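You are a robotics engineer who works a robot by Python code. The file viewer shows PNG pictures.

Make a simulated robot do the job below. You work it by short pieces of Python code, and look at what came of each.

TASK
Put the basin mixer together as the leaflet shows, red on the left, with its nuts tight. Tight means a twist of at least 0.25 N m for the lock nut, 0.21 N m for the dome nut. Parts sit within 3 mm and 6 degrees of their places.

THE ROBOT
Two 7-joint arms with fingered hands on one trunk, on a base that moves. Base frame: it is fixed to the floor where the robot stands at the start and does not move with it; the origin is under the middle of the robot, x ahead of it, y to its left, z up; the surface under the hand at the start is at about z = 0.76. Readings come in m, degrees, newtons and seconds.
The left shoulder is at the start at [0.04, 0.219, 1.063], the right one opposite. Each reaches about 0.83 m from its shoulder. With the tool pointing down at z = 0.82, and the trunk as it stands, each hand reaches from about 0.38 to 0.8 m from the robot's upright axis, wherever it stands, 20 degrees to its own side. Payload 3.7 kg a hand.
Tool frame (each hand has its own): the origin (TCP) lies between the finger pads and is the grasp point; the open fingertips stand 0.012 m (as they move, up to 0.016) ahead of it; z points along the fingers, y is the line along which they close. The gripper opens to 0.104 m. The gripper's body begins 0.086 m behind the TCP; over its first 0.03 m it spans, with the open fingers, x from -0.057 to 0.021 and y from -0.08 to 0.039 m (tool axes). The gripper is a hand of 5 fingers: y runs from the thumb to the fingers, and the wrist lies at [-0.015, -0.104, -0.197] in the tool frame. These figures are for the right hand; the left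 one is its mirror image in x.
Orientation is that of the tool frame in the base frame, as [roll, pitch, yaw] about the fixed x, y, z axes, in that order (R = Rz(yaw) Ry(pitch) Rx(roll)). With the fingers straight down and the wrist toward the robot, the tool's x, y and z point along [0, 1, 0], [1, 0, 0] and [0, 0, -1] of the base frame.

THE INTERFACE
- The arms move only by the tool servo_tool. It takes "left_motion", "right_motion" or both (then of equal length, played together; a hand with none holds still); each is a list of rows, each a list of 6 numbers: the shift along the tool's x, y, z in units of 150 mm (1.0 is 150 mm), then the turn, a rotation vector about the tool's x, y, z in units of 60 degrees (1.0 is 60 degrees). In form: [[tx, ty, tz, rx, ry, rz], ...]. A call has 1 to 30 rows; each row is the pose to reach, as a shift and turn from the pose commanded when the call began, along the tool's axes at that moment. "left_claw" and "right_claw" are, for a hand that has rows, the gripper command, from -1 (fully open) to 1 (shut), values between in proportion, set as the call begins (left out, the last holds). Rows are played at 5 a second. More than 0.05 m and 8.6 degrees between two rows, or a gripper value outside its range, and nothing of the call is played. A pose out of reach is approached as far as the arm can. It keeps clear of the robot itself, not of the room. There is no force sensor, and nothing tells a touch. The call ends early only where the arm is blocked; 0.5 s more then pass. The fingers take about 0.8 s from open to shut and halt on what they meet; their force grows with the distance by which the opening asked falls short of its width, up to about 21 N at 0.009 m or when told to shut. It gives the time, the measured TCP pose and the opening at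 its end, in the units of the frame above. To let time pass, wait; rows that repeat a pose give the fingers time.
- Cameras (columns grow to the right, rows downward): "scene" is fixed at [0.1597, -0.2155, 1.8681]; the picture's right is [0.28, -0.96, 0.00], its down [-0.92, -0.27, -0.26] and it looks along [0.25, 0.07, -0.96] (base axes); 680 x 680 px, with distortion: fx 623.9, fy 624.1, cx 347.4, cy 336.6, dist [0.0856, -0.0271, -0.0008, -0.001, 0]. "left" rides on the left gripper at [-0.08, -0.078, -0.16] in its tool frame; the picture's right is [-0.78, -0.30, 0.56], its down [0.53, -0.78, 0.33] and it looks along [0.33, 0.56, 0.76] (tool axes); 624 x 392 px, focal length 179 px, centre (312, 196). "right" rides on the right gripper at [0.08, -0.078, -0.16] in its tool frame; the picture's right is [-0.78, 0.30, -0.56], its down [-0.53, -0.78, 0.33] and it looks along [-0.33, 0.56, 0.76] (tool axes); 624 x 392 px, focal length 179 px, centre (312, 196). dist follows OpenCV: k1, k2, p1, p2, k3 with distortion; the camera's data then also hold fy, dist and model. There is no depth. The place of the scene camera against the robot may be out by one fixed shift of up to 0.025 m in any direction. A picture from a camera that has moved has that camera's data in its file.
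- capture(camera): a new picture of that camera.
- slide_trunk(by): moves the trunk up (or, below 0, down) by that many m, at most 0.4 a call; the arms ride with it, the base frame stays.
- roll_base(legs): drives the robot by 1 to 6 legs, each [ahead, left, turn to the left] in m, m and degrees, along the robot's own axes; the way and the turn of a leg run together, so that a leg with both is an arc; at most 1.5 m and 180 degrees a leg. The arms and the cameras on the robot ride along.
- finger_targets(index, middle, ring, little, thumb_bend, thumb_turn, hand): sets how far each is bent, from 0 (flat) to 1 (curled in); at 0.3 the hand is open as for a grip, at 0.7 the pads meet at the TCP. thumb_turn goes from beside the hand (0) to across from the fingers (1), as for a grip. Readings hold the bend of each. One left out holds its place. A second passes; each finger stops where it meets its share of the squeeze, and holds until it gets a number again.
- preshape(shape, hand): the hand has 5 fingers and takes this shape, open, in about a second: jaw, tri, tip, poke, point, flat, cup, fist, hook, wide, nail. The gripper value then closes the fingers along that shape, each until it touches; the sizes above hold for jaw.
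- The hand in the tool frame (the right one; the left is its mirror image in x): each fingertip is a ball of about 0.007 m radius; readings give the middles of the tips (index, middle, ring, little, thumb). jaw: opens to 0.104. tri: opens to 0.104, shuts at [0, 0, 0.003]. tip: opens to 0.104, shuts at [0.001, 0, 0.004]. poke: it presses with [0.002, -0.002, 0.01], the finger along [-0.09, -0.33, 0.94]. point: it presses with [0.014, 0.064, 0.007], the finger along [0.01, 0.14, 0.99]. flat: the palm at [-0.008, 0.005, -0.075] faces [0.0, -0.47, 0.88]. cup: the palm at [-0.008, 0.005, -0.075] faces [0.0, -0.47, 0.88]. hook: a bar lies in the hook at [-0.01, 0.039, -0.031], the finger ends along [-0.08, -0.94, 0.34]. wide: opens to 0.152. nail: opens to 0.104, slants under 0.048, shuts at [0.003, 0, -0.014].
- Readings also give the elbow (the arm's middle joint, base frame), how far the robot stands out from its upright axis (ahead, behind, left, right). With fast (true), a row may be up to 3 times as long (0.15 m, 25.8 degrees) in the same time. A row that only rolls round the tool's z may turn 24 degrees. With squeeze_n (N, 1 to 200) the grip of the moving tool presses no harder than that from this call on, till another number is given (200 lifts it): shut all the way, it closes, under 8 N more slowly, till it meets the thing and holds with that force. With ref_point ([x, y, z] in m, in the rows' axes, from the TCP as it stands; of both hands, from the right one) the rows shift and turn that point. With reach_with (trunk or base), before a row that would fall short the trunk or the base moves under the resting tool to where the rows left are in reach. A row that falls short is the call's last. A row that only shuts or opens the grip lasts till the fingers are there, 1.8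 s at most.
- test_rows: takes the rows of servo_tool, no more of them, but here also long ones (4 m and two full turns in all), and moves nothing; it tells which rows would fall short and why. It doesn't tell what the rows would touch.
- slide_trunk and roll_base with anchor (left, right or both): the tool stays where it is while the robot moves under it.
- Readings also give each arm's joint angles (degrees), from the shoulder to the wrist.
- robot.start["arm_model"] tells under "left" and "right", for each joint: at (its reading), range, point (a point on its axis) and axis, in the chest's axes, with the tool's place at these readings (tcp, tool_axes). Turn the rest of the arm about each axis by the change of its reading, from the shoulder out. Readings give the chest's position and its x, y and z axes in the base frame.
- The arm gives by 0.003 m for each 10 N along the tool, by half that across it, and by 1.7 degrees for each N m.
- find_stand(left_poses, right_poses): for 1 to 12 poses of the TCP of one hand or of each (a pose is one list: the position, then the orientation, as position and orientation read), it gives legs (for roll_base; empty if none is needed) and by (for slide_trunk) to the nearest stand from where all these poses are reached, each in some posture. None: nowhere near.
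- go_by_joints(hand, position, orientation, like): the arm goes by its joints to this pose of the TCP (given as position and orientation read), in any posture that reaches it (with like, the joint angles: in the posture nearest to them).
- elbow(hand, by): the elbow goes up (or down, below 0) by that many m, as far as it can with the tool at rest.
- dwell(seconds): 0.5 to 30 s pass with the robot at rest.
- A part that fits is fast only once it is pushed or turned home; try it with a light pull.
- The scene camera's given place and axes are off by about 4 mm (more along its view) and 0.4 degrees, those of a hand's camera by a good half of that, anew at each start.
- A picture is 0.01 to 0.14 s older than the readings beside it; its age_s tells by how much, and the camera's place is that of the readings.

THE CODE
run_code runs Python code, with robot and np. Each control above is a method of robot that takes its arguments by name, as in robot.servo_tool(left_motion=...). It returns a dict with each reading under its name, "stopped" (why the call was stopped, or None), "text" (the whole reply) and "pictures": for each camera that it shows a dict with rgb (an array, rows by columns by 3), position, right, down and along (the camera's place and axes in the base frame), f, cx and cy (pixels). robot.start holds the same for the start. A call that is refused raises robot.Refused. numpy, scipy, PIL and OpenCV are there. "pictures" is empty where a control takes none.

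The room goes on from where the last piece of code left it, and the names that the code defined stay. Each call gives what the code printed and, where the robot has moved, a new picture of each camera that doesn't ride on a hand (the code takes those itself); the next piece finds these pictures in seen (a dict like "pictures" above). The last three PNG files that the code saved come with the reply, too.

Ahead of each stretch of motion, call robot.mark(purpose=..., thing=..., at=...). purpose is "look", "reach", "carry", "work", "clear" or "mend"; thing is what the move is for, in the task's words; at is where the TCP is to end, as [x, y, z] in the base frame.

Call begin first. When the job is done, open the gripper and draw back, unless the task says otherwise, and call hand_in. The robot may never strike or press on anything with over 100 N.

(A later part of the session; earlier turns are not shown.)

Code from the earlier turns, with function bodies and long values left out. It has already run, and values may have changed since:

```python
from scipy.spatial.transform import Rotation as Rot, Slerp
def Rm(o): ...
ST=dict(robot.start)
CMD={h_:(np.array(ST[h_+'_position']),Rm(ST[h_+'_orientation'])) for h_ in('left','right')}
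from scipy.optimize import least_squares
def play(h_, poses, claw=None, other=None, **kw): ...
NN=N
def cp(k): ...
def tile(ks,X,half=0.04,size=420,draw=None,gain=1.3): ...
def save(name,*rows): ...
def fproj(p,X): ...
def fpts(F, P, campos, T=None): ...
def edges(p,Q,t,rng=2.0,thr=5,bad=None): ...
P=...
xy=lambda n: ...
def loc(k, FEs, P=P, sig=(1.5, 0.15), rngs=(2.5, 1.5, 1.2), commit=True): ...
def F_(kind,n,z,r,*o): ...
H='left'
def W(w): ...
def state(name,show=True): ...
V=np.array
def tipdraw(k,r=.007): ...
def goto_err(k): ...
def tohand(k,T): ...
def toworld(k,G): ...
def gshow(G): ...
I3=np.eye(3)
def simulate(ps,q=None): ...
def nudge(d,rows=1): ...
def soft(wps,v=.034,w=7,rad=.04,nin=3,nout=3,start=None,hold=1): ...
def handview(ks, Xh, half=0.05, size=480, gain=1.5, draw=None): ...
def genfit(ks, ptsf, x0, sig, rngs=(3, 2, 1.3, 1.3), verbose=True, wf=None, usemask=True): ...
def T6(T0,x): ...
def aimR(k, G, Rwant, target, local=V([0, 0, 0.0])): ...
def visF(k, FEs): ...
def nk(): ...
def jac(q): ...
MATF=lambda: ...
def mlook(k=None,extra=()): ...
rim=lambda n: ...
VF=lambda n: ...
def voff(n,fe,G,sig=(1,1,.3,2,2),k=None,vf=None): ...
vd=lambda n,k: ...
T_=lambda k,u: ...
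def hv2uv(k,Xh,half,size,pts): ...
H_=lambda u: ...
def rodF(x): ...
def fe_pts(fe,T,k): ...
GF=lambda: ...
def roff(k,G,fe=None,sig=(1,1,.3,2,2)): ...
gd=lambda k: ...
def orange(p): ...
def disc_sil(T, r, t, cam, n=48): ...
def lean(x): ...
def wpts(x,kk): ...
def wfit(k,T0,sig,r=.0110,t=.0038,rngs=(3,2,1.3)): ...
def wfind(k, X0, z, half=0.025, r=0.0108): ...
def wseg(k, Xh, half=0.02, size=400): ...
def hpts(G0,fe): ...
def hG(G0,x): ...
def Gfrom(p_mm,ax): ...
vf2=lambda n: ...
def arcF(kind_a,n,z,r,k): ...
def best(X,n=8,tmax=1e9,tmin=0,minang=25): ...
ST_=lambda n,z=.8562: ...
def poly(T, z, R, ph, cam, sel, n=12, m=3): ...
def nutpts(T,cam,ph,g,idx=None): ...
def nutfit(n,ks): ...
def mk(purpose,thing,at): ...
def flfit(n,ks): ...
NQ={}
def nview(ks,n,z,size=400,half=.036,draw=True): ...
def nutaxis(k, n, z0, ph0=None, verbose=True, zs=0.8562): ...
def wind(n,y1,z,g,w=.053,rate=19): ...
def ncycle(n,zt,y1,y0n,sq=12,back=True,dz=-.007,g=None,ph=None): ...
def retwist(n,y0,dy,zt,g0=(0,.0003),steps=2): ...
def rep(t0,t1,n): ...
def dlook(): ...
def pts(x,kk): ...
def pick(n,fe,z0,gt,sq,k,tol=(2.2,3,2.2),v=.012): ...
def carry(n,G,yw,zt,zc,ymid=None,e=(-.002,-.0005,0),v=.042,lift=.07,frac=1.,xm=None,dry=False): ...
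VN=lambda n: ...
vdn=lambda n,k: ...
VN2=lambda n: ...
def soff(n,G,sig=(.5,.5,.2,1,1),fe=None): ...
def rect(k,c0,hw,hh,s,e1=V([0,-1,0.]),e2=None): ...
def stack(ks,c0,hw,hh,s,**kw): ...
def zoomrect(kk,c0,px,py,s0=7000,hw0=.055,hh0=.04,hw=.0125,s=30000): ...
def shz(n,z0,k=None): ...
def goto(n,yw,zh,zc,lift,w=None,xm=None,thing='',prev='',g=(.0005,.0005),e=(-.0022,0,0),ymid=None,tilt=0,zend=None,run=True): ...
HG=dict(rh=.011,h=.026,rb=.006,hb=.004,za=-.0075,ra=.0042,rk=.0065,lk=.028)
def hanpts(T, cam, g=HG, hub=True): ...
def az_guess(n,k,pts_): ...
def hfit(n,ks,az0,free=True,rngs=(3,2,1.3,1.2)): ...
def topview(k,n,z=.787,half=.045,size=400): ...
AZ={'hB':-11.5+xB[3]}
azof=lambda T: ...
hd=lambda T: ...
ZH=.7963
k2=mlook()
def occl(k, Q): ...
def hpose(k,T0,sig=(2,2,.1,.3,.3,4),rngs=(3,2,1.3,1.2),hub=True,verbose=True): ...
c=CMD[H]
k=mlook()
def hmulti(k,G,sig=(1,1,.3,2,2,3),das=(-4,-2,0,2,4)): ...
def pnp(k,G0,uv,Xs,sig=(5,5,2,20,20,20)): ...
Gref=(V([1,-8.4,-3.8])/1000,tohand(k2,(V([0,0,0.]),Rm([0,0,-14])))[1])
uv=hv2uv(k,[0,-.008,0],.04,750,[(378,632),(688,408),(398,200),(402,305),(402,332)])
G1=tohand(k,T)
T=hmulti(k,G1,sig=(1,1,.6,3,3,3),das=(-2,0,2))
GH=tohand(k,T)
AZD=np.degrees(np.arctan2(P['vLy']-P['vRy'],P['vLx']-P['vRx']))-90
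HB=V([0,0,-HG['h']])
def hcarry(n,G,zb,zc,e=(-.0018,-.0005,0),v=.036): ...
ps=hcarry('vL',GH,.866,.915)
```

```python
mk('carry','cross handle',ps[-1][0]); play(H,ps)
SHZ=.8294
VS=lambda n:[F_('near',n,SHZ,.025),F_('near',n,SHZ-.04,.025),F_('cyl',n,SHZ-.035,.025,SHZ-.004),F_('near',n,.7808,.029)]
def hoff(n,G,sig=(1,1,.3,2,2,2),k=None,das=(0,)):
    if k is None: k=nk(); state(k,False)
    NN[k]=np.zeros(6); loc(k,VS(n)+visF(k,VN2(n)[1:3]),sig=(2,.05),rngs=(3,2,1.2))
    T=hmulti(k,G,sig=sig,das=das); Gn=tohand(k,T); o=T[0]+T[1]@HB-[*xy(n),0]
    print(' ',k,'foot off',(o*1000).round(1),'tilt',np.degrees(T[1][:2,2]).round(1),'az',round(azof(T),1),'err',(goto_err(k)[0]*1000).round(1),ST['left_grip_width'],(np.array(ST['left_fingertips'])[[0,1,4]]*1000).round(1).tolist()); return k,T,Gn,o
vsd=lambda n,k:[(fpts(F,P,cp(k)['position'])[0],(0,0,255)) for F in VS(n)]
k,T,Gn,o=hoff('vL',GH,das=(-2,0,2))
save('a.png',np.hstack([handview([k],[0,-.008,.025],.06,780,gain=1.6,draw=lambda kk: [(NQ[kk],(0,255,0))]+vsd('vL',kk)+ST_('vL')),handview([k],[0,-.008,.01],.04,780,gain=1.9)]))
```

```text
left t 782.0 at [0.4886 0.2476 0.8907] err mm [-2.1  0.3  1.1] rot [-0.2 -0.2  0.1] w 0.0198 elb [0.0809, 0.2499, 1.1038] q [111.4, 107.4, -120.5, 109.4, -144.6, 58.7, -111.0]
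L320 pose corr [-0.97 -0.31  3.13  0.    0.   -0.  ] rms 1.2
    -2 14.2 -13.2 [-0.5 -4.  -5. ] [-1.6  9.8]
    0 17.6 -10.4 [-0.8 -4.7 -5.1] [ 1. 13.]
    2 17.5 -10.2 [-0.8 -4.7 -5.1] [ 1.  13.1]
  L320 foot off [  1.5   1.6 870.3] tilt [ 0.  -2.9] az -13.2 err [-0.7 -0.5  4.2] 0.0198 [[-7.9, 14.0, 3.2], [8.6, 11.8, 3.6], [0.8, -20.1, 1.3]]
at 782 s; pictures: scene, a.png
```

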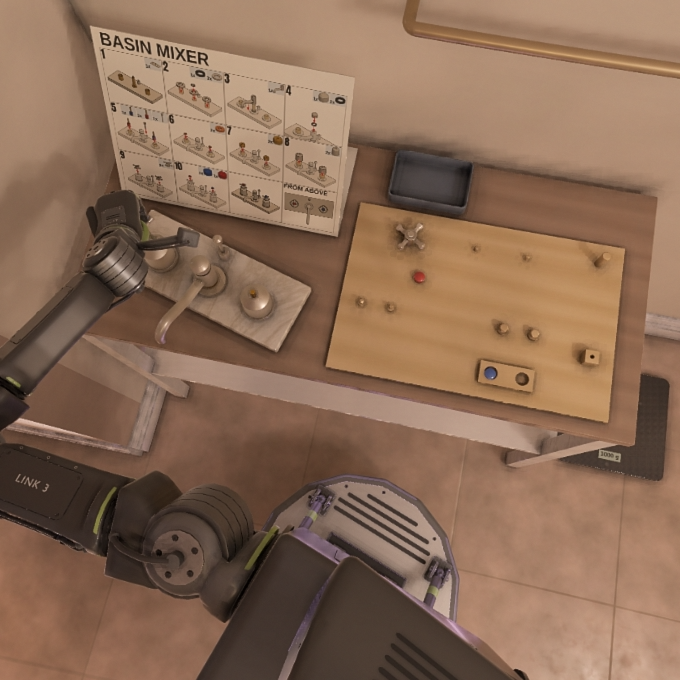

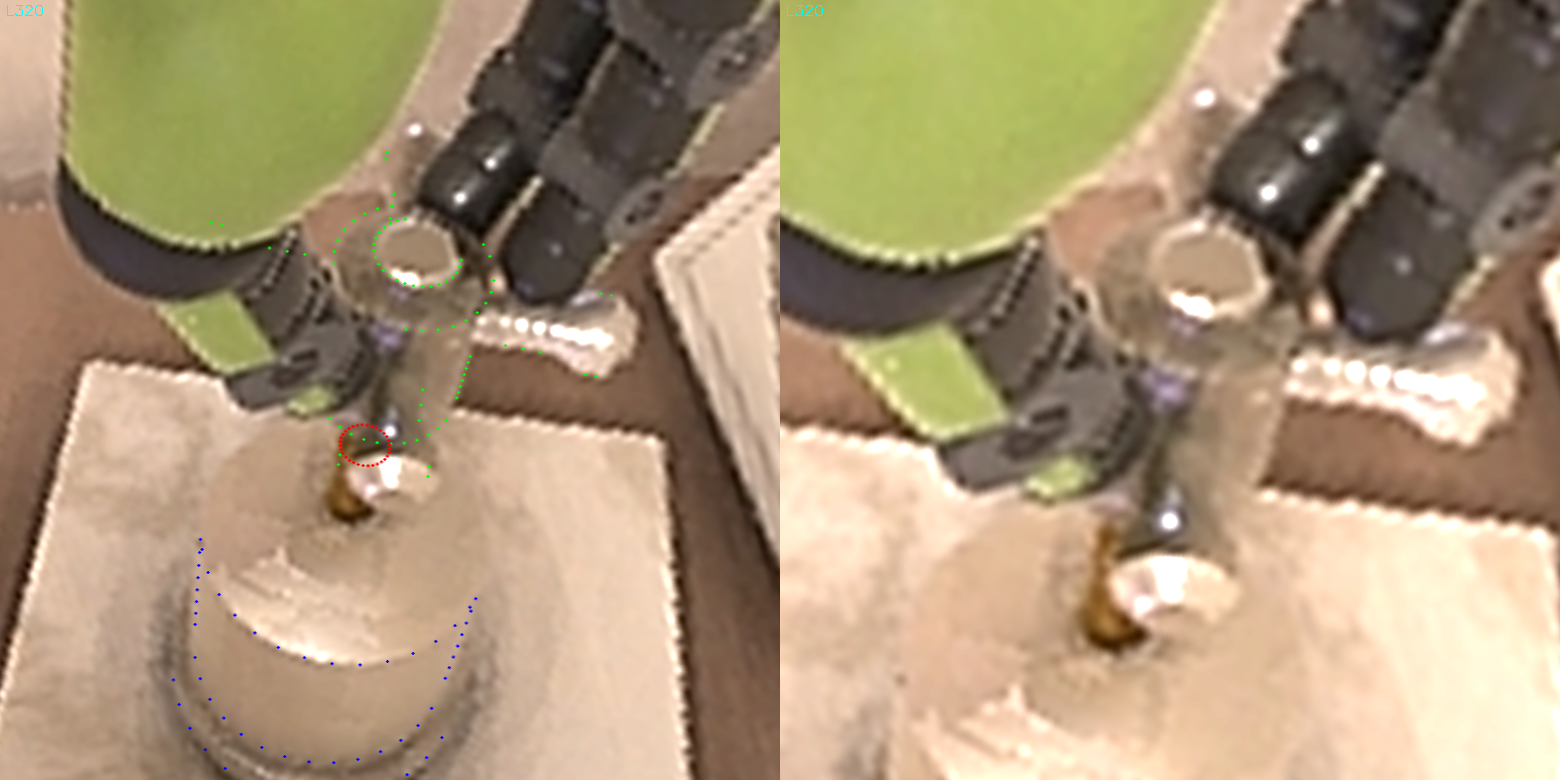

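```python
def hanpts(T,cam,g=HG,hub=True):
    cl=T[1].T@(cam-T[0]); Q=[];t=[]
    for F in [('all',0,0,0,g['rh']),('all',0,0,g['hb'],g['rb'])]: a,b=fpts(F,P,cl); Q+=list(a); t+=list(b)
    for i in range(4):
        d=V([np.cos(i*np.pi/2),np.sin(i*np.pi/2),0]); s_=V([-d[1],d[0],0])
        for l,r in ((.015,g['ra']),(.0175,g['ra']),(.020,g['ra']),(g['lk']-.001,g['rk']),(g['lk']+.0005,g['rk'])):
            C=d*l+[0,0,g['za']]; nrm=np.cross(d,cl-C); nrm/=np.linalg.norm(nrm)
            for s in (-1,1): Q.append(C+s*r*nrm); t.append(d)
        if i in g.get('ends',()):
            for a in np.arange(16)/16*2*np.pi:
                Q.append(d*g['le']+[0,0,g['za']]+g['re']*(np.cos(a)*s_+np.sin(a)*V([0,0,1.]))); t.append(-np.sin(a)*s_+np.cos(a)*V([0,0,1.]))
    if hub:
        for F in [('cyl',0,0,-g['h']+.002,g['rh'],-.015),('near',0,0,-g['h'],g['rh'])]: a,b=fpts(F,P,cl); Q+=list(a); t+=list(b)
    return np.array(Q)@T[1].T+T[0],np.array(t)@T[1].T
HG.update(ends=(3,),le=.030,re=.006)
# calibrate the rim on the handle standing on the mat
ks=['L316','L317','L193','L176']
def pts(x,kk):
    g=dict(HG); g['le']+=x[3]/1000; g['re']+=x[4]/1000; g['za']+=x[5]/1000
    return hanpts((V([P['hBx']+x[0]/1000,P['hBy']+x[1]/1000,ZH]),Rm([0,0,AZ['hB']+x[2]])),cp(kk)['position'],g)
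x=genfit(ks[:2],pts,np.zeros(6),[1,1,1,1,.5,.3],(1.5,1.2)); HG['le']+=x[3]/1000; HG['re']+=x[4]/1000; HG['za']+=x[5]/1000
def hjoint(ks,G0,sig=(1,1,.4,3,3,3),rngs=(2,1.3,1.2)):
    GG=lambda x:(G0[0]+x[:3]/1000,Rot.from_rotvec(np.radians(x[3:6])).as_matrix()@G0[1])
    keep={kk:~occl(kk,hanpts(toworld(kk,G0),cp(kk)['position'])[0]) for kk in ks}
    def pts(x,kk): Q,t=hanpts(toworld(kk,GG(x)),cp(kk)['position']); return Q[keep[kk]],t[keep[kk]]
    x=genfit(ks,pts,np.zeros(6),sig,rngs,verbose=False); G=GG(x)
    for kk in ks: NQ[kk]=pts(x,kk)[0]
    gshow(G); print('     az in last',round(azof(toworld(ks[-1],G)),1)); return G
for G0 in (GH,Gn):
    for ks in (['L319'],['L320'],['L319','L320']): G2=hjoint(ks,G0)
save('a.png',handview(['L319','L320'],[0,-.006,.005],.036,760,gain=1.6,draw=lambda kk:[(NQ[kk],(0,255,0))]))
```

```text
x [-0.03  0.08  0.06  0.11 -0.12 -0.16] 
 sd [0.06 0.08 0.18 0.14 0.13 0.19] med 0.21 n 275
  in hand mm [-0.31 -4.37 -4.86] axis [ 1.23 11.91]
     az in last -12.4
  in hand mm [-0.69 -4.39 -4.98] axis [-0.11 11.82]
     az in last -10.7
  in hand mm [-0.48 -4.31 -4.83] axis [ 0.4  11.92]
     az in last -10.6
  in hand mm [-0.34 -4.18 -4.78] axis [ 0.85 11.83]
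     az in last -12.6
  in hand mm [-0.62 -4.09 -4.83] axis [-1.02 11.29]
     az in last -10.9
  in hand mm [-0.52 -4.13 -4.76] axis [-0.04 11.87]
     az in last -10.7
at 782 s; pictures: a.png
```

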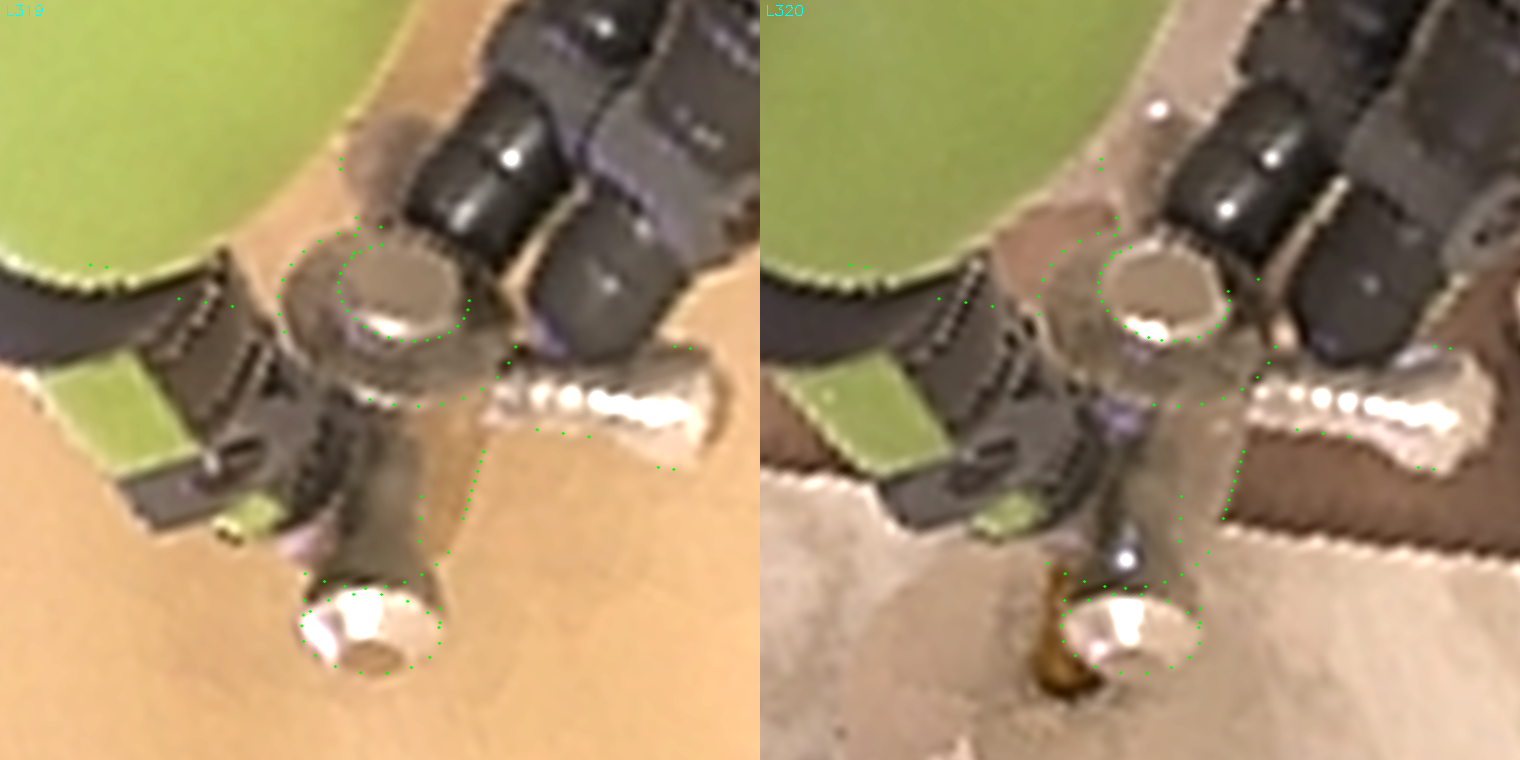

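```python
GH=G2
def sloc(k,n,sz=.6,tip=False):
    NN[k]=np.zeros(6)
    def pts(x,kk):
        T=(V([*xy(n),SHZ])+x[:3]/1000,I3); Q,t=fe_pts([('near',0,0,0,.025),('near',0,0,-.040,.025),('cyl',0,0,-.035,.025,-.004)],T,kk)
        if tip:
            Q3,t3=arcF((95,265,14),n,.8562,.004,kk); Q=np.vstack([Q,Q3+x[:3]/1000+V([x[3],x[4],0])/1000]); t=np.vstack([t,t3])
        return Q,t
    x=genfit([k],pts,np.zeros(5),[2,2,sz,1,1],(3,2,1.3,1.2),verbose=False); NN[k][:3]=-x[:3]; print('  ',k,'shift',(-x[:3]).round(2),'tip',x[3:].round(2)); return x
for kk in ('L304','L308','L305'): sloc(kk,'vL',tip=True)
sloc('L315','vR',tip=True); sloc('L314','vR',tip=True)
def foot(k,n,G):
    T=toworld(k,G); o=T[0]+T[1]@HB-[*xy(n),0]; print('  foot',(o*1000).round(2),'tilt',np.degrees(T[1][:2,2]).round(1),'az',round(azof(T),1),'err',(goto_err(k)[0]*1000).round(1)); return o
for sz in (.3,.6,2): sloc(k,'vL',sz); foot(k,'vL',GH)
```

```text
L304 shift [ 1.05  0.21 -0.44] tip [ 0.35 -0.96]
   L308 shift [-0.65  1.2  -0.56] tip [ 0.05 -0.31]
   L305 shift [-1.11  0.89  0.11] tip [ 0.03 -0.23]
   L315 shift [-1.17 -1.43 -0.82] tip [0.14 0.16]
   L314 shift [-0.68 -1.42 -0.06] tip [ 0.19 -0.66]
   L320 shift [-0.34  1.29 -0.08] tip [0. 0.]
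  foot [  1.67   1.92 866.83] tilt [ 0.9 -0.3] az -10.7 err [-0.1  1.1  1. ]
   L320 shift [-0.31  1.39 -0.31] tip [0. 0.]
  foot [  1.7    2.03 866.6 ] tilt [ 0.9 -0.3] az -10.7 err [-0.1  1.2  0.8]
   L320 shift [-0.09  2.17 -2.1 ] tip [0. 0.]
  foot [  1.92   2.81 864.81] tilt [ 0.9 -0.3] az -10.7 err [ 0.2  2.  -1. ]
at 782 s; pictures: none, as the robot has not moved
```

```python
sloc(k,'vL',.5); tg=aimR(k,GH,Rm([0,0,AZD]),V([*xy('vL'),.8582])+[0,-.0003,0],HB); print(tg[0]-CMD[H][0])
play(H,soft([tg],v=.005,nin=0,nout=1))
k=nk(); state(k,False); sloc(k,'vL',.5); G3=hjoint([k],GH); o=foot(k,'vL',GH)
fdraw=lambda kk,G:[(fpts(('all',0,0,-HG['h'],.0045),P,cp(kk)['position'],toworld(kk,G))[0],(255,255,0))]
save('a.png',handview([k],[0,-.008,.02],.055,800,gain=1.6,draw=lambda kk: [(NQ[kk],(0,255,0))]+vsd('vL',kk)+ST_('vL')+fdraw(kk,GH)))
```

```text
L320 shift [-0.32  1.35 -0.22] tip [0. 0.]
[-0.002  -0.0022 -0.0084]
left t 782.9 at [0.4865 0.2452 0.8812] err mm [-2.1  0.   0. ] rot [-0.2  0.3  0.1] w 0.0198 elb [0.0834, 0.2511, 1.1061] q [110.8, 107.6, -122.0, 109.8, -146.3, 57.2, -108.6]
   L321 shift [-0.68  0.98 -0.18] tip [0. 0.]
  in hand mm [-0.56 -4.12 -4.69] axis [-0.73 12.39]
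     az in last -10.6
  foot [ -0.12  -0.94 857.79] tilt [0.4 0. ] az -10.7 err [-0.   0.5  0.4]
at 783 s; pictures: scene, a.png
```

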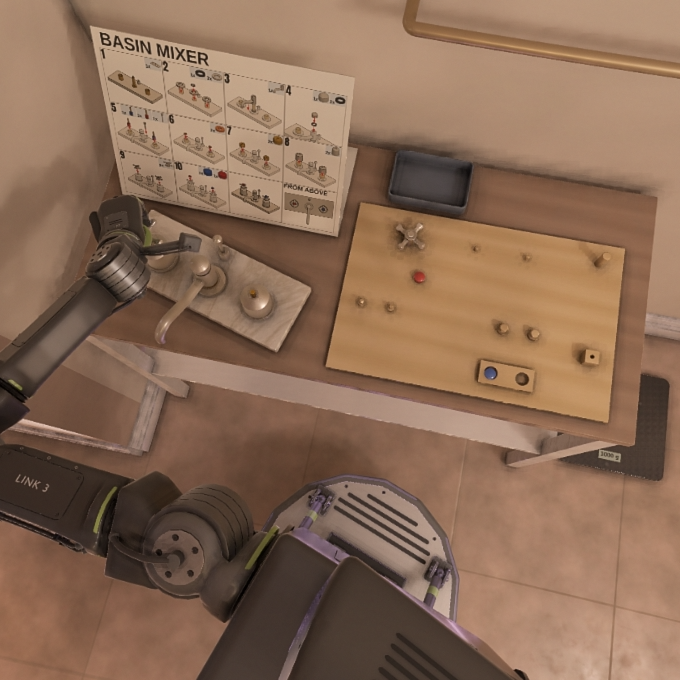

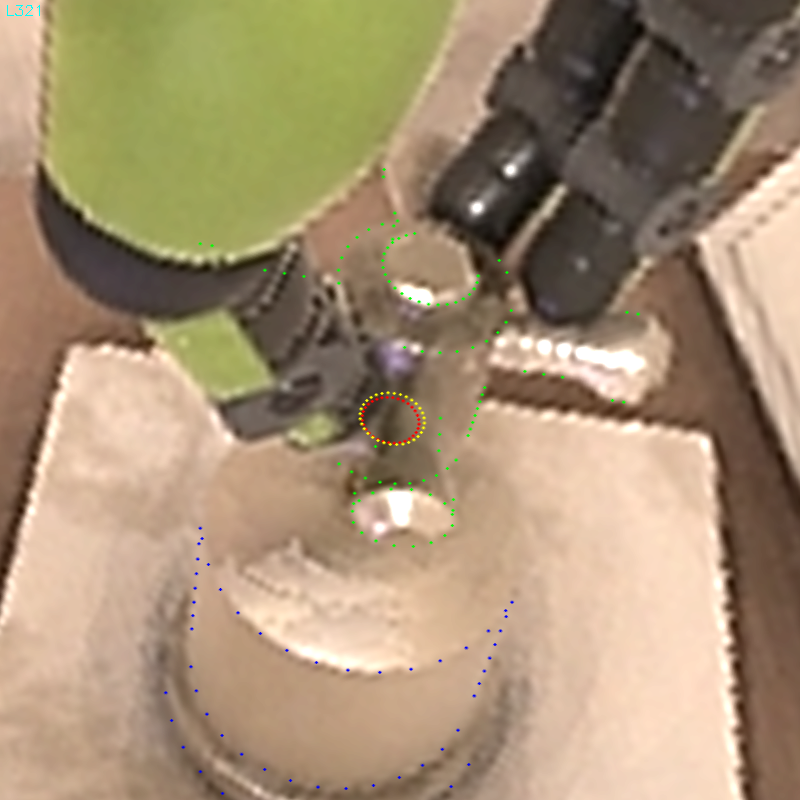

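```python
c=CMD[H]; play(H,[(c[0]+V(d),c[1]) for d in ([0,.0004,-.001],[0,.0004,-.0035],[0,.0004,-.006])])
k0=k; k=nk(); state(k,False); sloc(k,'vL',.5); G3=hjoint([k],GH,sig=(1,1,1,3,3,3),rngs=(3,2,1.2)); o=foot(k,'vL',G3)
save('a.png',handview([k0,k],[0,-.008,.02],.055,700,gain=1.6,draw=lambda kk: [(NQ[kk],(0,255,0))]+vsd('vL',kk)))
```

```text
left t 783.9 at [0.4863 0.2459 0.8752] err mm [-2.3  0.3  0. ] rot [-0.2  0.3  0.1] w 0.0198 elb [0.0841, 0.2511, 1.1058] q [110.5, 107.3, -123.0, 109.5, -147.2, 56.4, -107.2]
   L322 shift [ 0.24  0.47 -0.25] tip [0. 0.]
  in hand mm [-0.64 -4.3  -4.64] axis [ 0.3  13.51]
     az in last -10.1
  foot [ -0.81  -1.72 850.87] tilt [1.5 1.2] az -10.1 err [-0.2  0.1 -0.3]
at 784 s; pictures: scene, a.png
```

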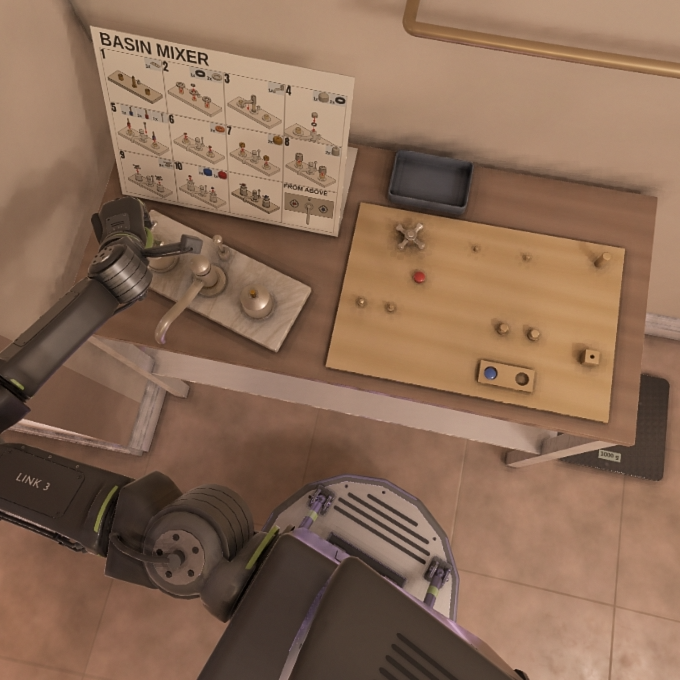

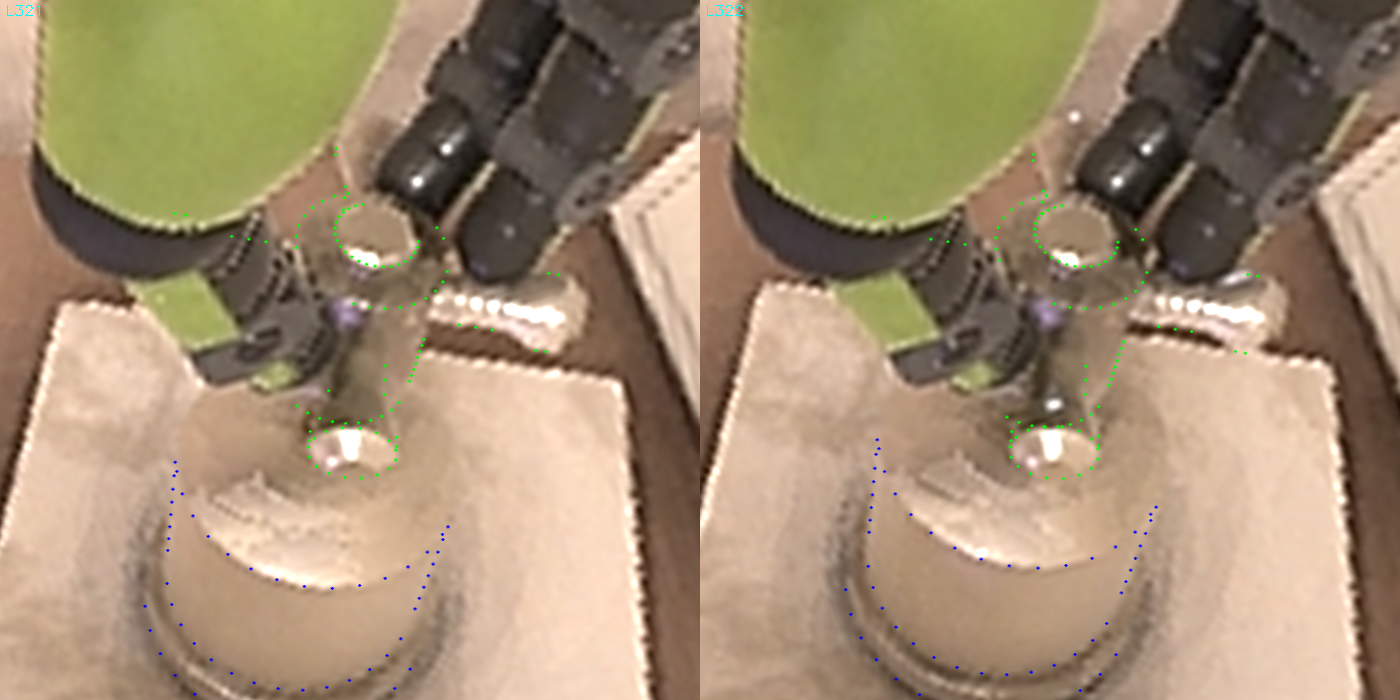

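```python
c=CMD[H]; mk('carry','cross handle',c[0]+[0,0,-.012]); play(H,[(c[0]+V(d),c[1]) for d in ([0,.0002,-.003],[0,.0003,-.006],[0,.0003,-.009],[0,.0003,-.012])])
k0=k; k=nk(); state(k,False); sloc(k,'vL',.5); G3=hjoint([k],GH,sig=(1,1,1,3,3,3),rngs=(3,2,1.2)); o=foot(k,'vL',G3); print(ST['left_fingertips'])
save('a.png',handview([k0,k],[0,-.008,.02],.055,700,gain=1.6,draw=lambda kk: [(NQ[kk],(0,255,0))]+vsd('vL',kk)))
```

```text
left t 784.9 at [0.4866 0.245  0.8669] err mm [-2.  -0.9  3.7] rot [-0.2 -0.4  0.1] w 0.0203 elb [0.0841, 0.2511, 1.1058] q [109.9, 107.2, -124.7, 109.2, -149.5, 54.6, -104.7]
   L323 shift [ 0.67  2.61 -0.14] tip [0. 0.]
  in hand mm [-0.28 -3.74 -4.62] axis [-0.1  13.74]
     az in last -11.5
  foot [ -1.01  -0.08 841.08] tilt [1.3 1. ] az -11.5 err [-0.6  0.8  1.8]
[[-0.0079, 0.014, 0.0032], [0.0084, 0.0125, 0.004], [0.0249, -0.0031, -0.0651], [0.0375, -0.0044, -0.0705], [0.0004, -0.0197, 0.002]]
at 785 s; pictures: scene, a.png
```

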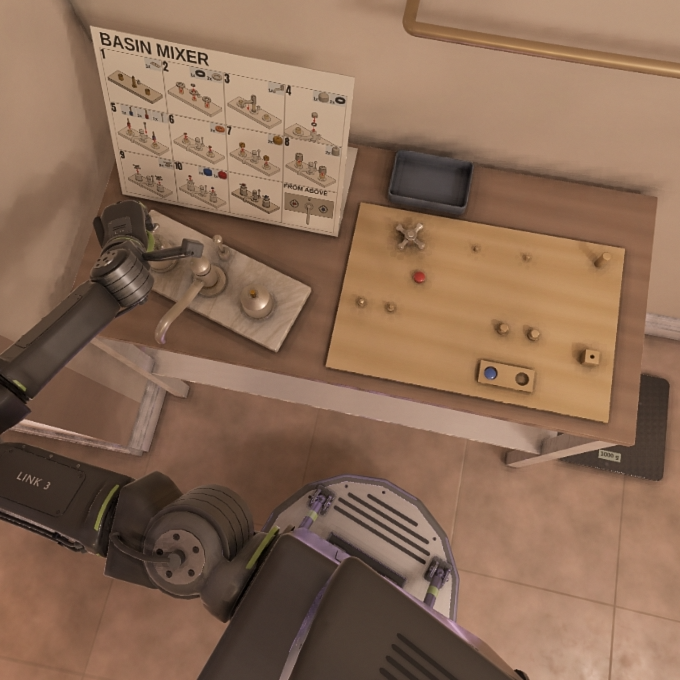

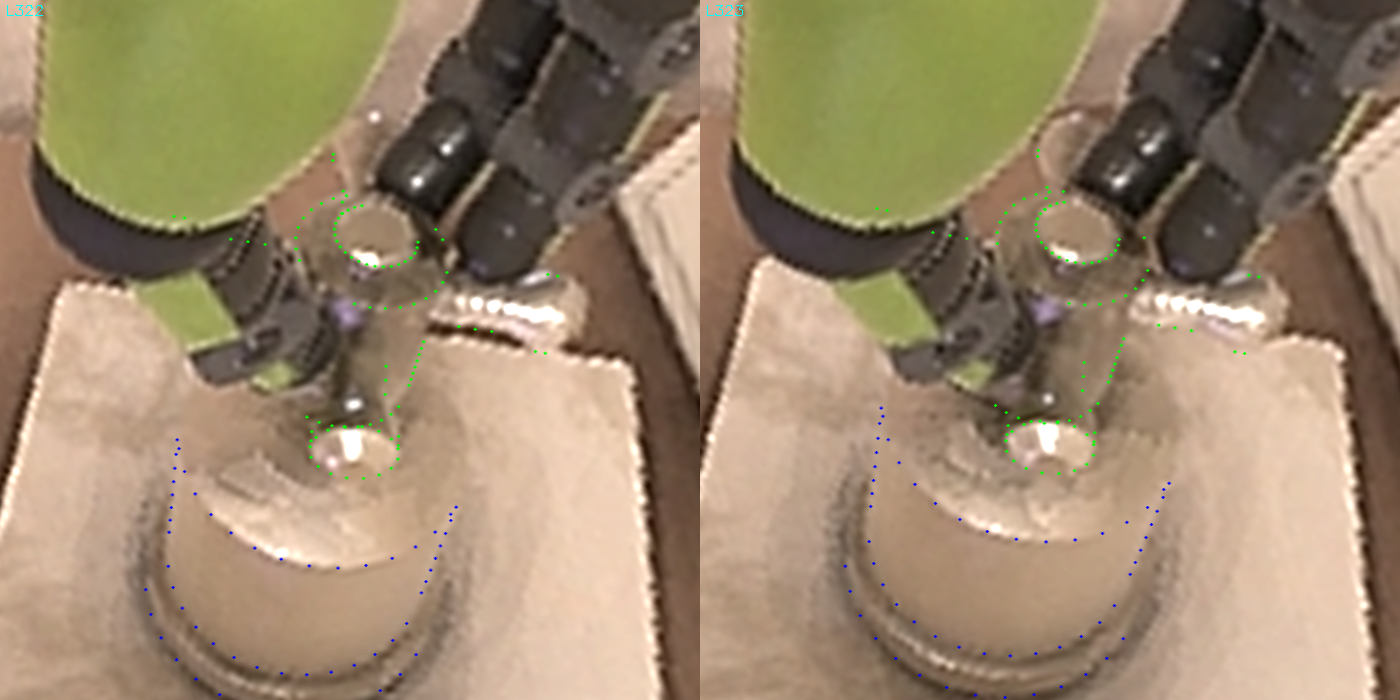

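```python
c=CMD[H]; mk('work','cross handle',c[0]+[0,0,-.005]); play(H,[(c[0]+V(d),c[1]) for d in ([0,0,-.0015],[0,0,-.0035],[0,0,-.0055])],claw=1,squeeze_n=15)
k0=k; k=nk(); state(k,False); sloc(k,'vL',.5); G3=hjoint([k],G3,sig=(1,1,1,3,3,3),rngs=(3,2,1.2)); o=foot(k,'vL',G3); print(ST['left_fingertips'])
save('a.png',handview([k0,k],[0,-.008,.02],.055,700,gain=1.6,draw=lambda kk: [(NQ[kk],(0,255,0))]+vsd('vL',kk)))
```

```text
left t 785.9 at [0.4864 0.2457 0.8656] err mm [-2.2 -0.2  7.9] rot [ 0.1 -0.7  0.1] w 0.0196 elb [0.0837, 0.2515, 1.1022] q [110.1, 107.1, -124.8, 109.1, -149.7, 54.5, -104.5]
   L324 shift [ 0.59  0.44 -0.23] tip [0. 0.]
  in hand mm [ 0.1  -3.   -5.31] axis [-1.   14.56]
     az in last -12.5
  foot [ -0.81  -0.87 842.8 ] tilt [2.2 0.5] az -12.5 err [-0.2 -0.9  8.2]
[[-0.0082, 0.0128, 0.0032], [0.0091, 0.0135, 0.0044], [0.0249, -0.0031, -0.0651], [0.0375, -0.0044, -0.0705], [0.0004, -0.0197, 0.002]]
at 786 s; pictures: scene, a.png
```

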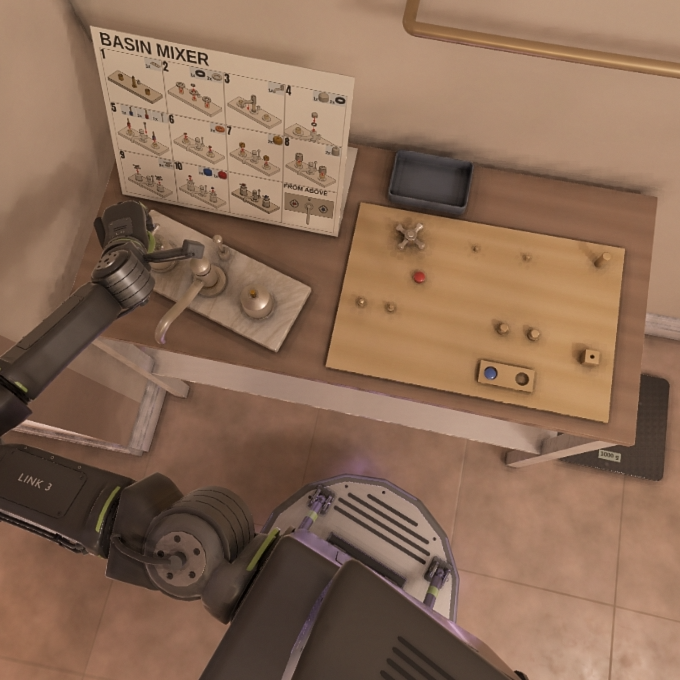

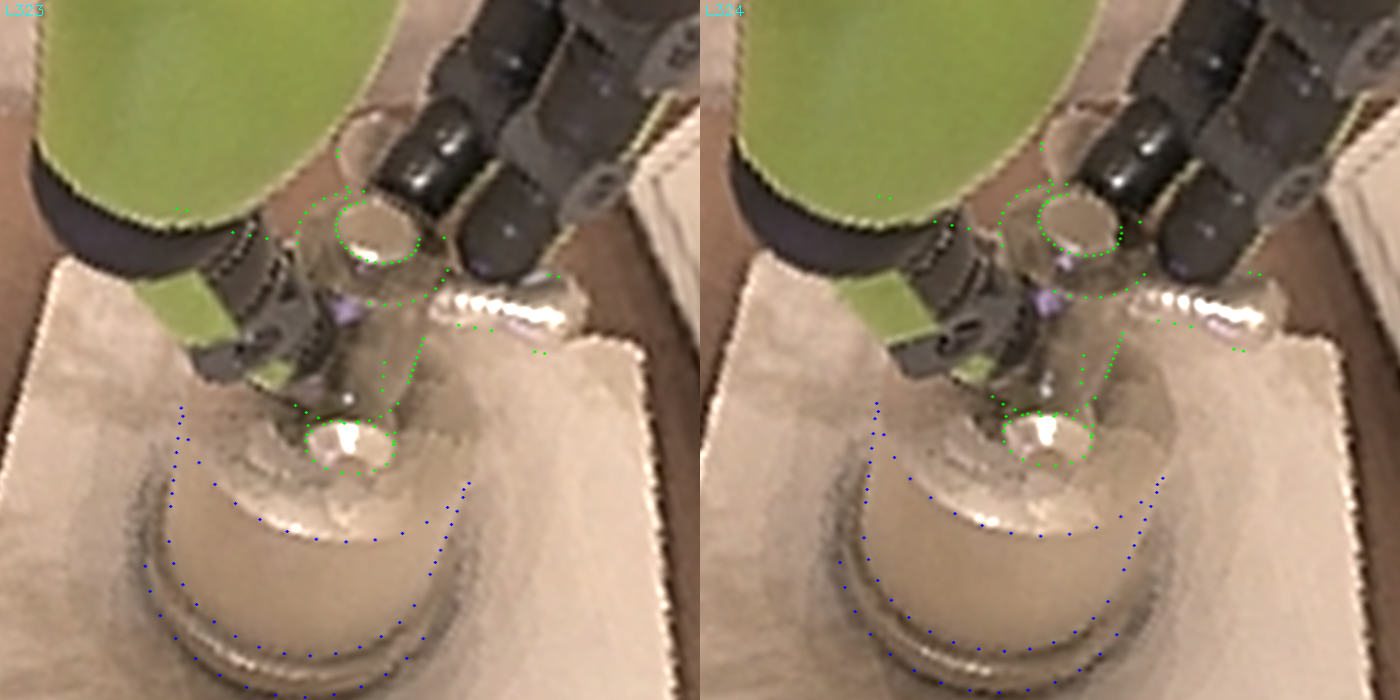

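```python
c=CMD[H]; play(H,[(V([c[0][0],c[0][1],z_]),c[1]) for z_ in (.862,.866,.8688)])
k0=k; k=nk(); state(k,False); sloc(k,'vL',.5); G4=hjoint([k],G3,sig=(1,1,1,3,3,3),rngs=(3,2,1.2)); o=foot(k,'vL',G4); print(ST['left_fingertips'])
save('a.png',handview([k0,k],[0,-.008,.02],.055,700,gain=1.6,draw=lambda kk: [(NQ[kk],(0,255,0))]+vsd('vL',kk)))
```

```text
left t 786.7 at [0.4866 0.2443 0.8682] err mm [-2.  -1.6 -0.6] rot [-0.3 -0.2  0.1] w 0.0183 elb [0.0827, 0.2522, 1.1013] q [109.7, 107.4, -123.4, 109.5, -148.3, 55.3, -105.8]
   L325 shift [-0.73  0.23 -0.25] tip [0. 0.]
  in hand mm [-0.43 -4.   -4.84] axis [-0.57 14.84]
     az in last -11.6
  foot [ -1.63  -2.71 845.46] tilt [2.7 1.4] az -11.6 err [-0.4 -1.4  0.3]
[[-0.0082, 0.0128, 0.0032], [0.0091, 0.012, 0.0035], [0.0249, -0.0031, -0.0651], [0.0375, -0.0044, -0.0705], [0.0004, -0.0197, 0.002]]
at 787 s; pictures: scene, a.png
```

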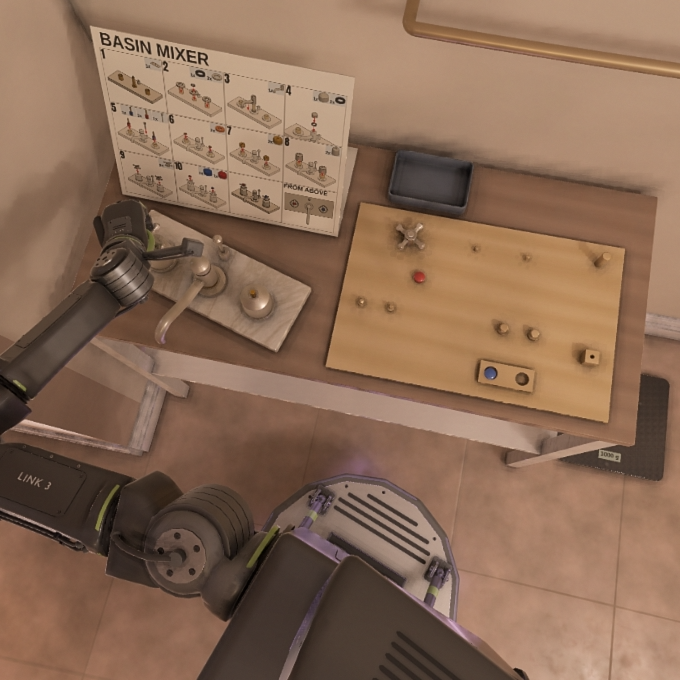

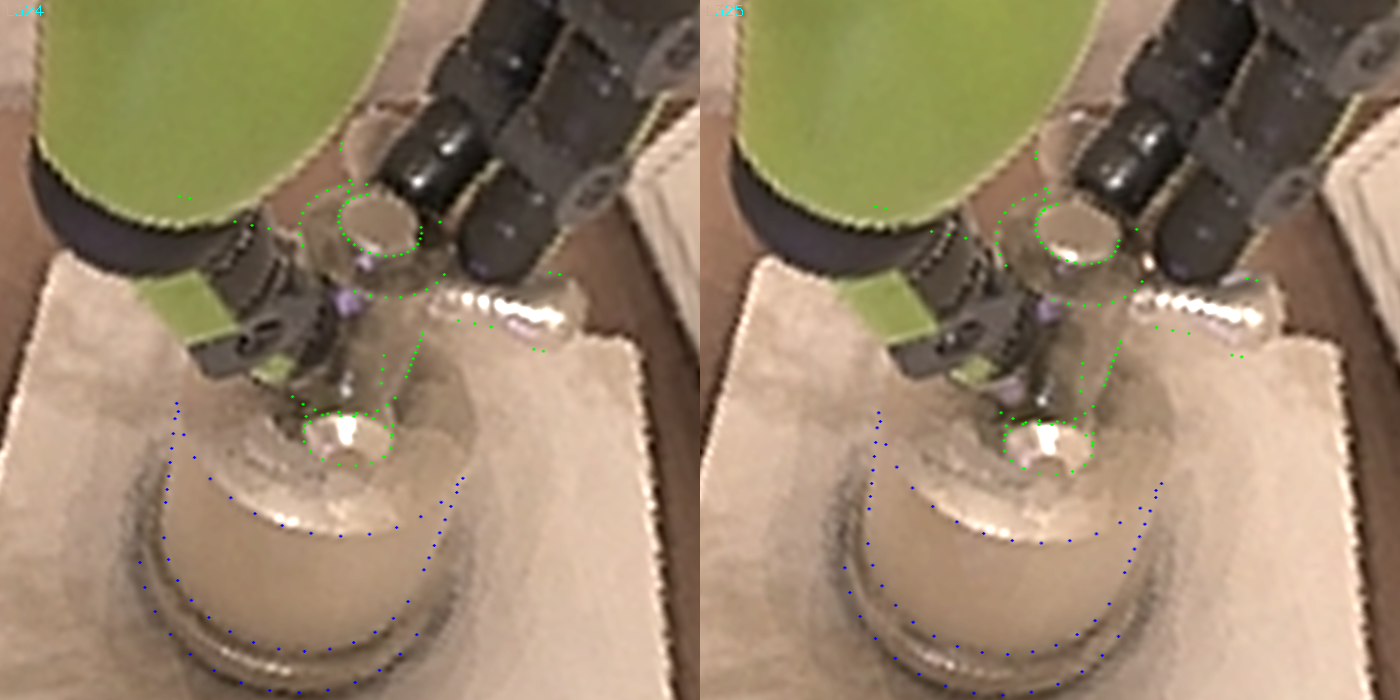

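```python
def hax(k,n,zf,az=None,mask=True):
    az=AZD if az is None else az
    sloc(k,n,.6); T0=(V([*xy(n),zf+HG['h']]),Rm([0,0,az])); T=hpose(k,T0,sig=(.3,.3,3,1,1,3),rngs=(3,2,1.3,1.2),verbose=False)
    o=T[0]+T[1]@HB-[*xy(n),0]; print('     on axis: foot',(o*1000).round(2),'az',round(azof(T),1),'tilt',np.degrees(T[1][:2,2]).round(1)); return T
for kk,z_ in (('L322',.851),('L323',.842),('L324',.842),('L325',.842)): hax(kk,'vL',z_)
nudge([0,0,.002],1); k0=k; k=nk(); state(k,False); T=hax(k,'vL',.842)
save('a.png',handview([k0,k],[0,-.008,.02],.055,700,gain=1.6,draw=lambda kk: [(NQ[kk],(0,255,0))]+vsd('vL',kk)))
```

```text
L322 shift [ 0.25  0.52 -0.35] tip [0. 0.]
     on axis: foot [ -0.04   0.02 849.82] az -10.0 tilt [ 0.6 -0.2]
   L323 shift [ 0.68  2.64 -0.2 ] tip [0. 0.]
     on axis: foot [ -0.85  -0.09 841.43] az -11.6 tilt [1.  0.6]
   L324 shift [ 0.61  0.49 -0.32] tip [0. 0.]
     on axis: foot [ -0.36  -0.29 842.26] az -12.4 tilt [1.3 0.3]
   L325 shift [-0.68  0.31 -0.37] tip [0. 0.]
     on axis: foot [ -0.24  -0.04 843.52] az -11.4 tilt [ 1.2 -0.2]
left t 787.2 at [0.4869 0.2461 0.8718] err mm [-1.7  0.2  1. ] rot [-0.2 -0.2  0.1] w 0.0183 elb [0.0818, 0.25, 1.1052] q [109.7, 107.5, -123.0, 109.7, -148.1, 55.5, -106.2]
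   L326 shift [-0.29  1.32 -0.28] tip [0. 0.]
     on axis: foot [ -0.03   0.32 845.29] az -11.1 tilt [ 0.5 -0.6]
at 787 s; pictures: scene, a.png
```

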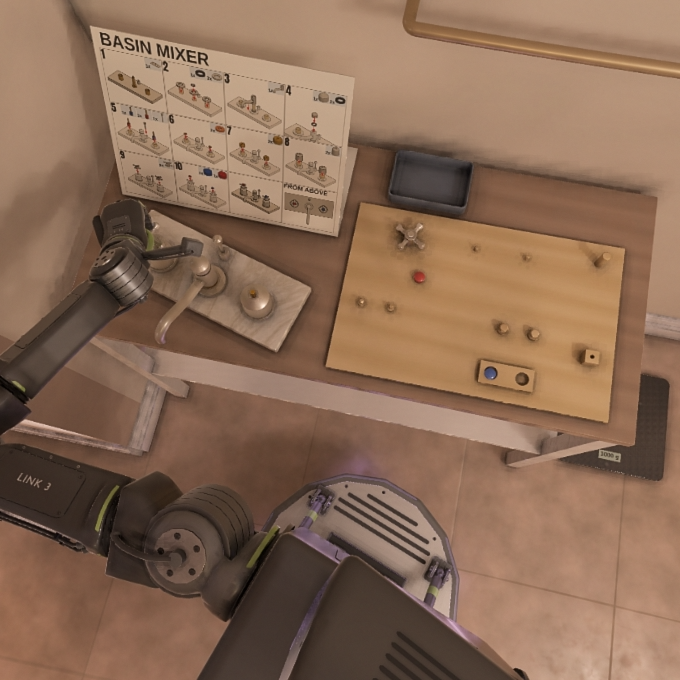

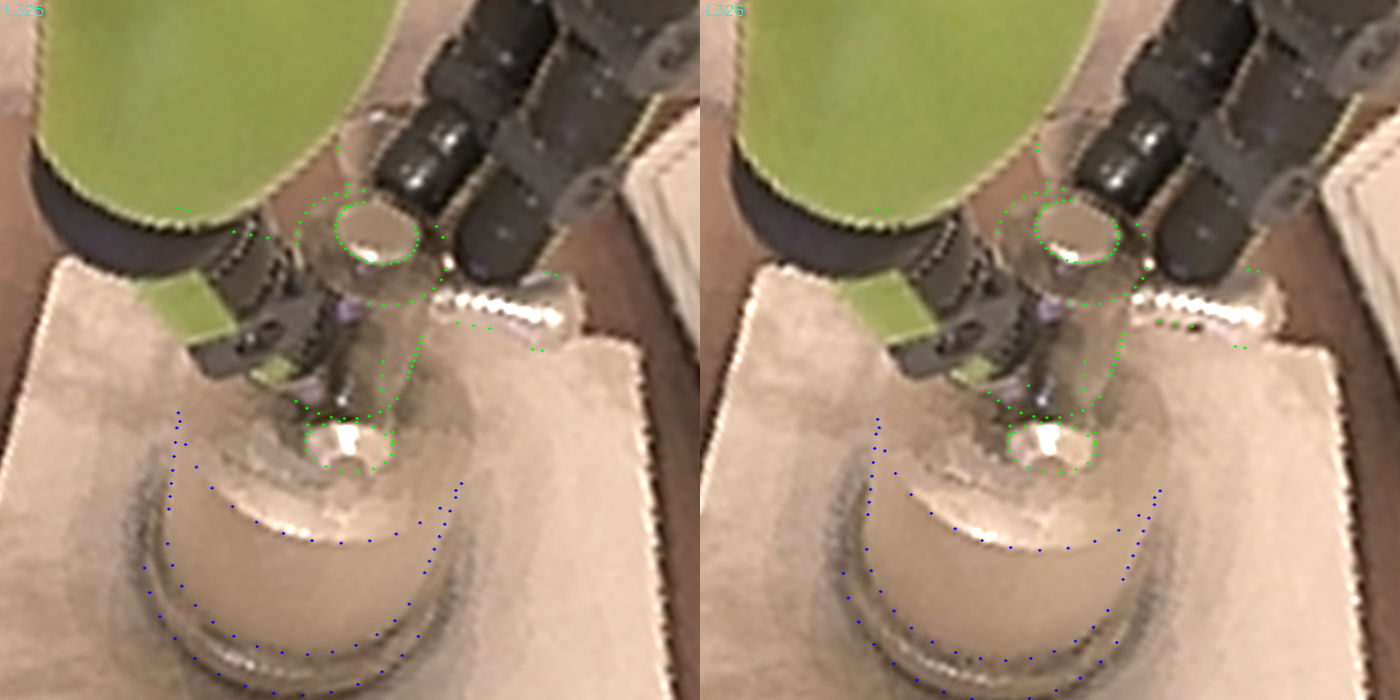

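```python
c=CMD[H]; mk('carry','cross handle',[c[0][0],c[0][1],.866])
play(H,[(V([c[0][0],c[0][1],z_]),c[1]) for z_ in (.868,.8655)])
mk('clear','cross handle',[c[0][0],c[0][1],.872])
play(H,[(V([c[0][0],c[0][1],z_]),c[1]) for z_ in (.866,.8675,.870,.872)],claw=W(.05),squeeze_n=200)
k=nk(); state(k,False); T=hax(k,'vL',.842)
save('a.png',np.hstack([tile([k],V([*xy('vL'),.85]),.045,750,gain=1.6,draw=[(NQ[k],(0,255,0))]),tile([k],V([*xy('vL'),.85]),.045,750,gain=1.6)]))
```

```text
left t 788.0 at [0.4856 0.244  0.8673] err mm [-3.  -1.9  1.8] rot [-0.2 -0.2  0. ] w 0.0183 elb [0.0848, 0.249, 1.1072] q [109.4, 107.3, -123.7, 109.6, -149.0, 55.0, -105.1]
left t 789.9 at [0.4862 0.2449 0.8729] err mm [-2.4 -1.   0.9] rot [-0.2 -0.2 -0.1] w 0.0506 elb [0.0831, 0.2492, 1.1071] q [109.2, 107.5, -122.4, 109.7, -147.9, 55.6, -106.4]
   L327 shift [ 0.13  1.03 -0.43] tip [0. 0.]
     on axis: foot [ -0.31   0.22 841.97] az -10.0 tilt [-0.2  0.1]
at 790 s; pictures: scene, a.png
```

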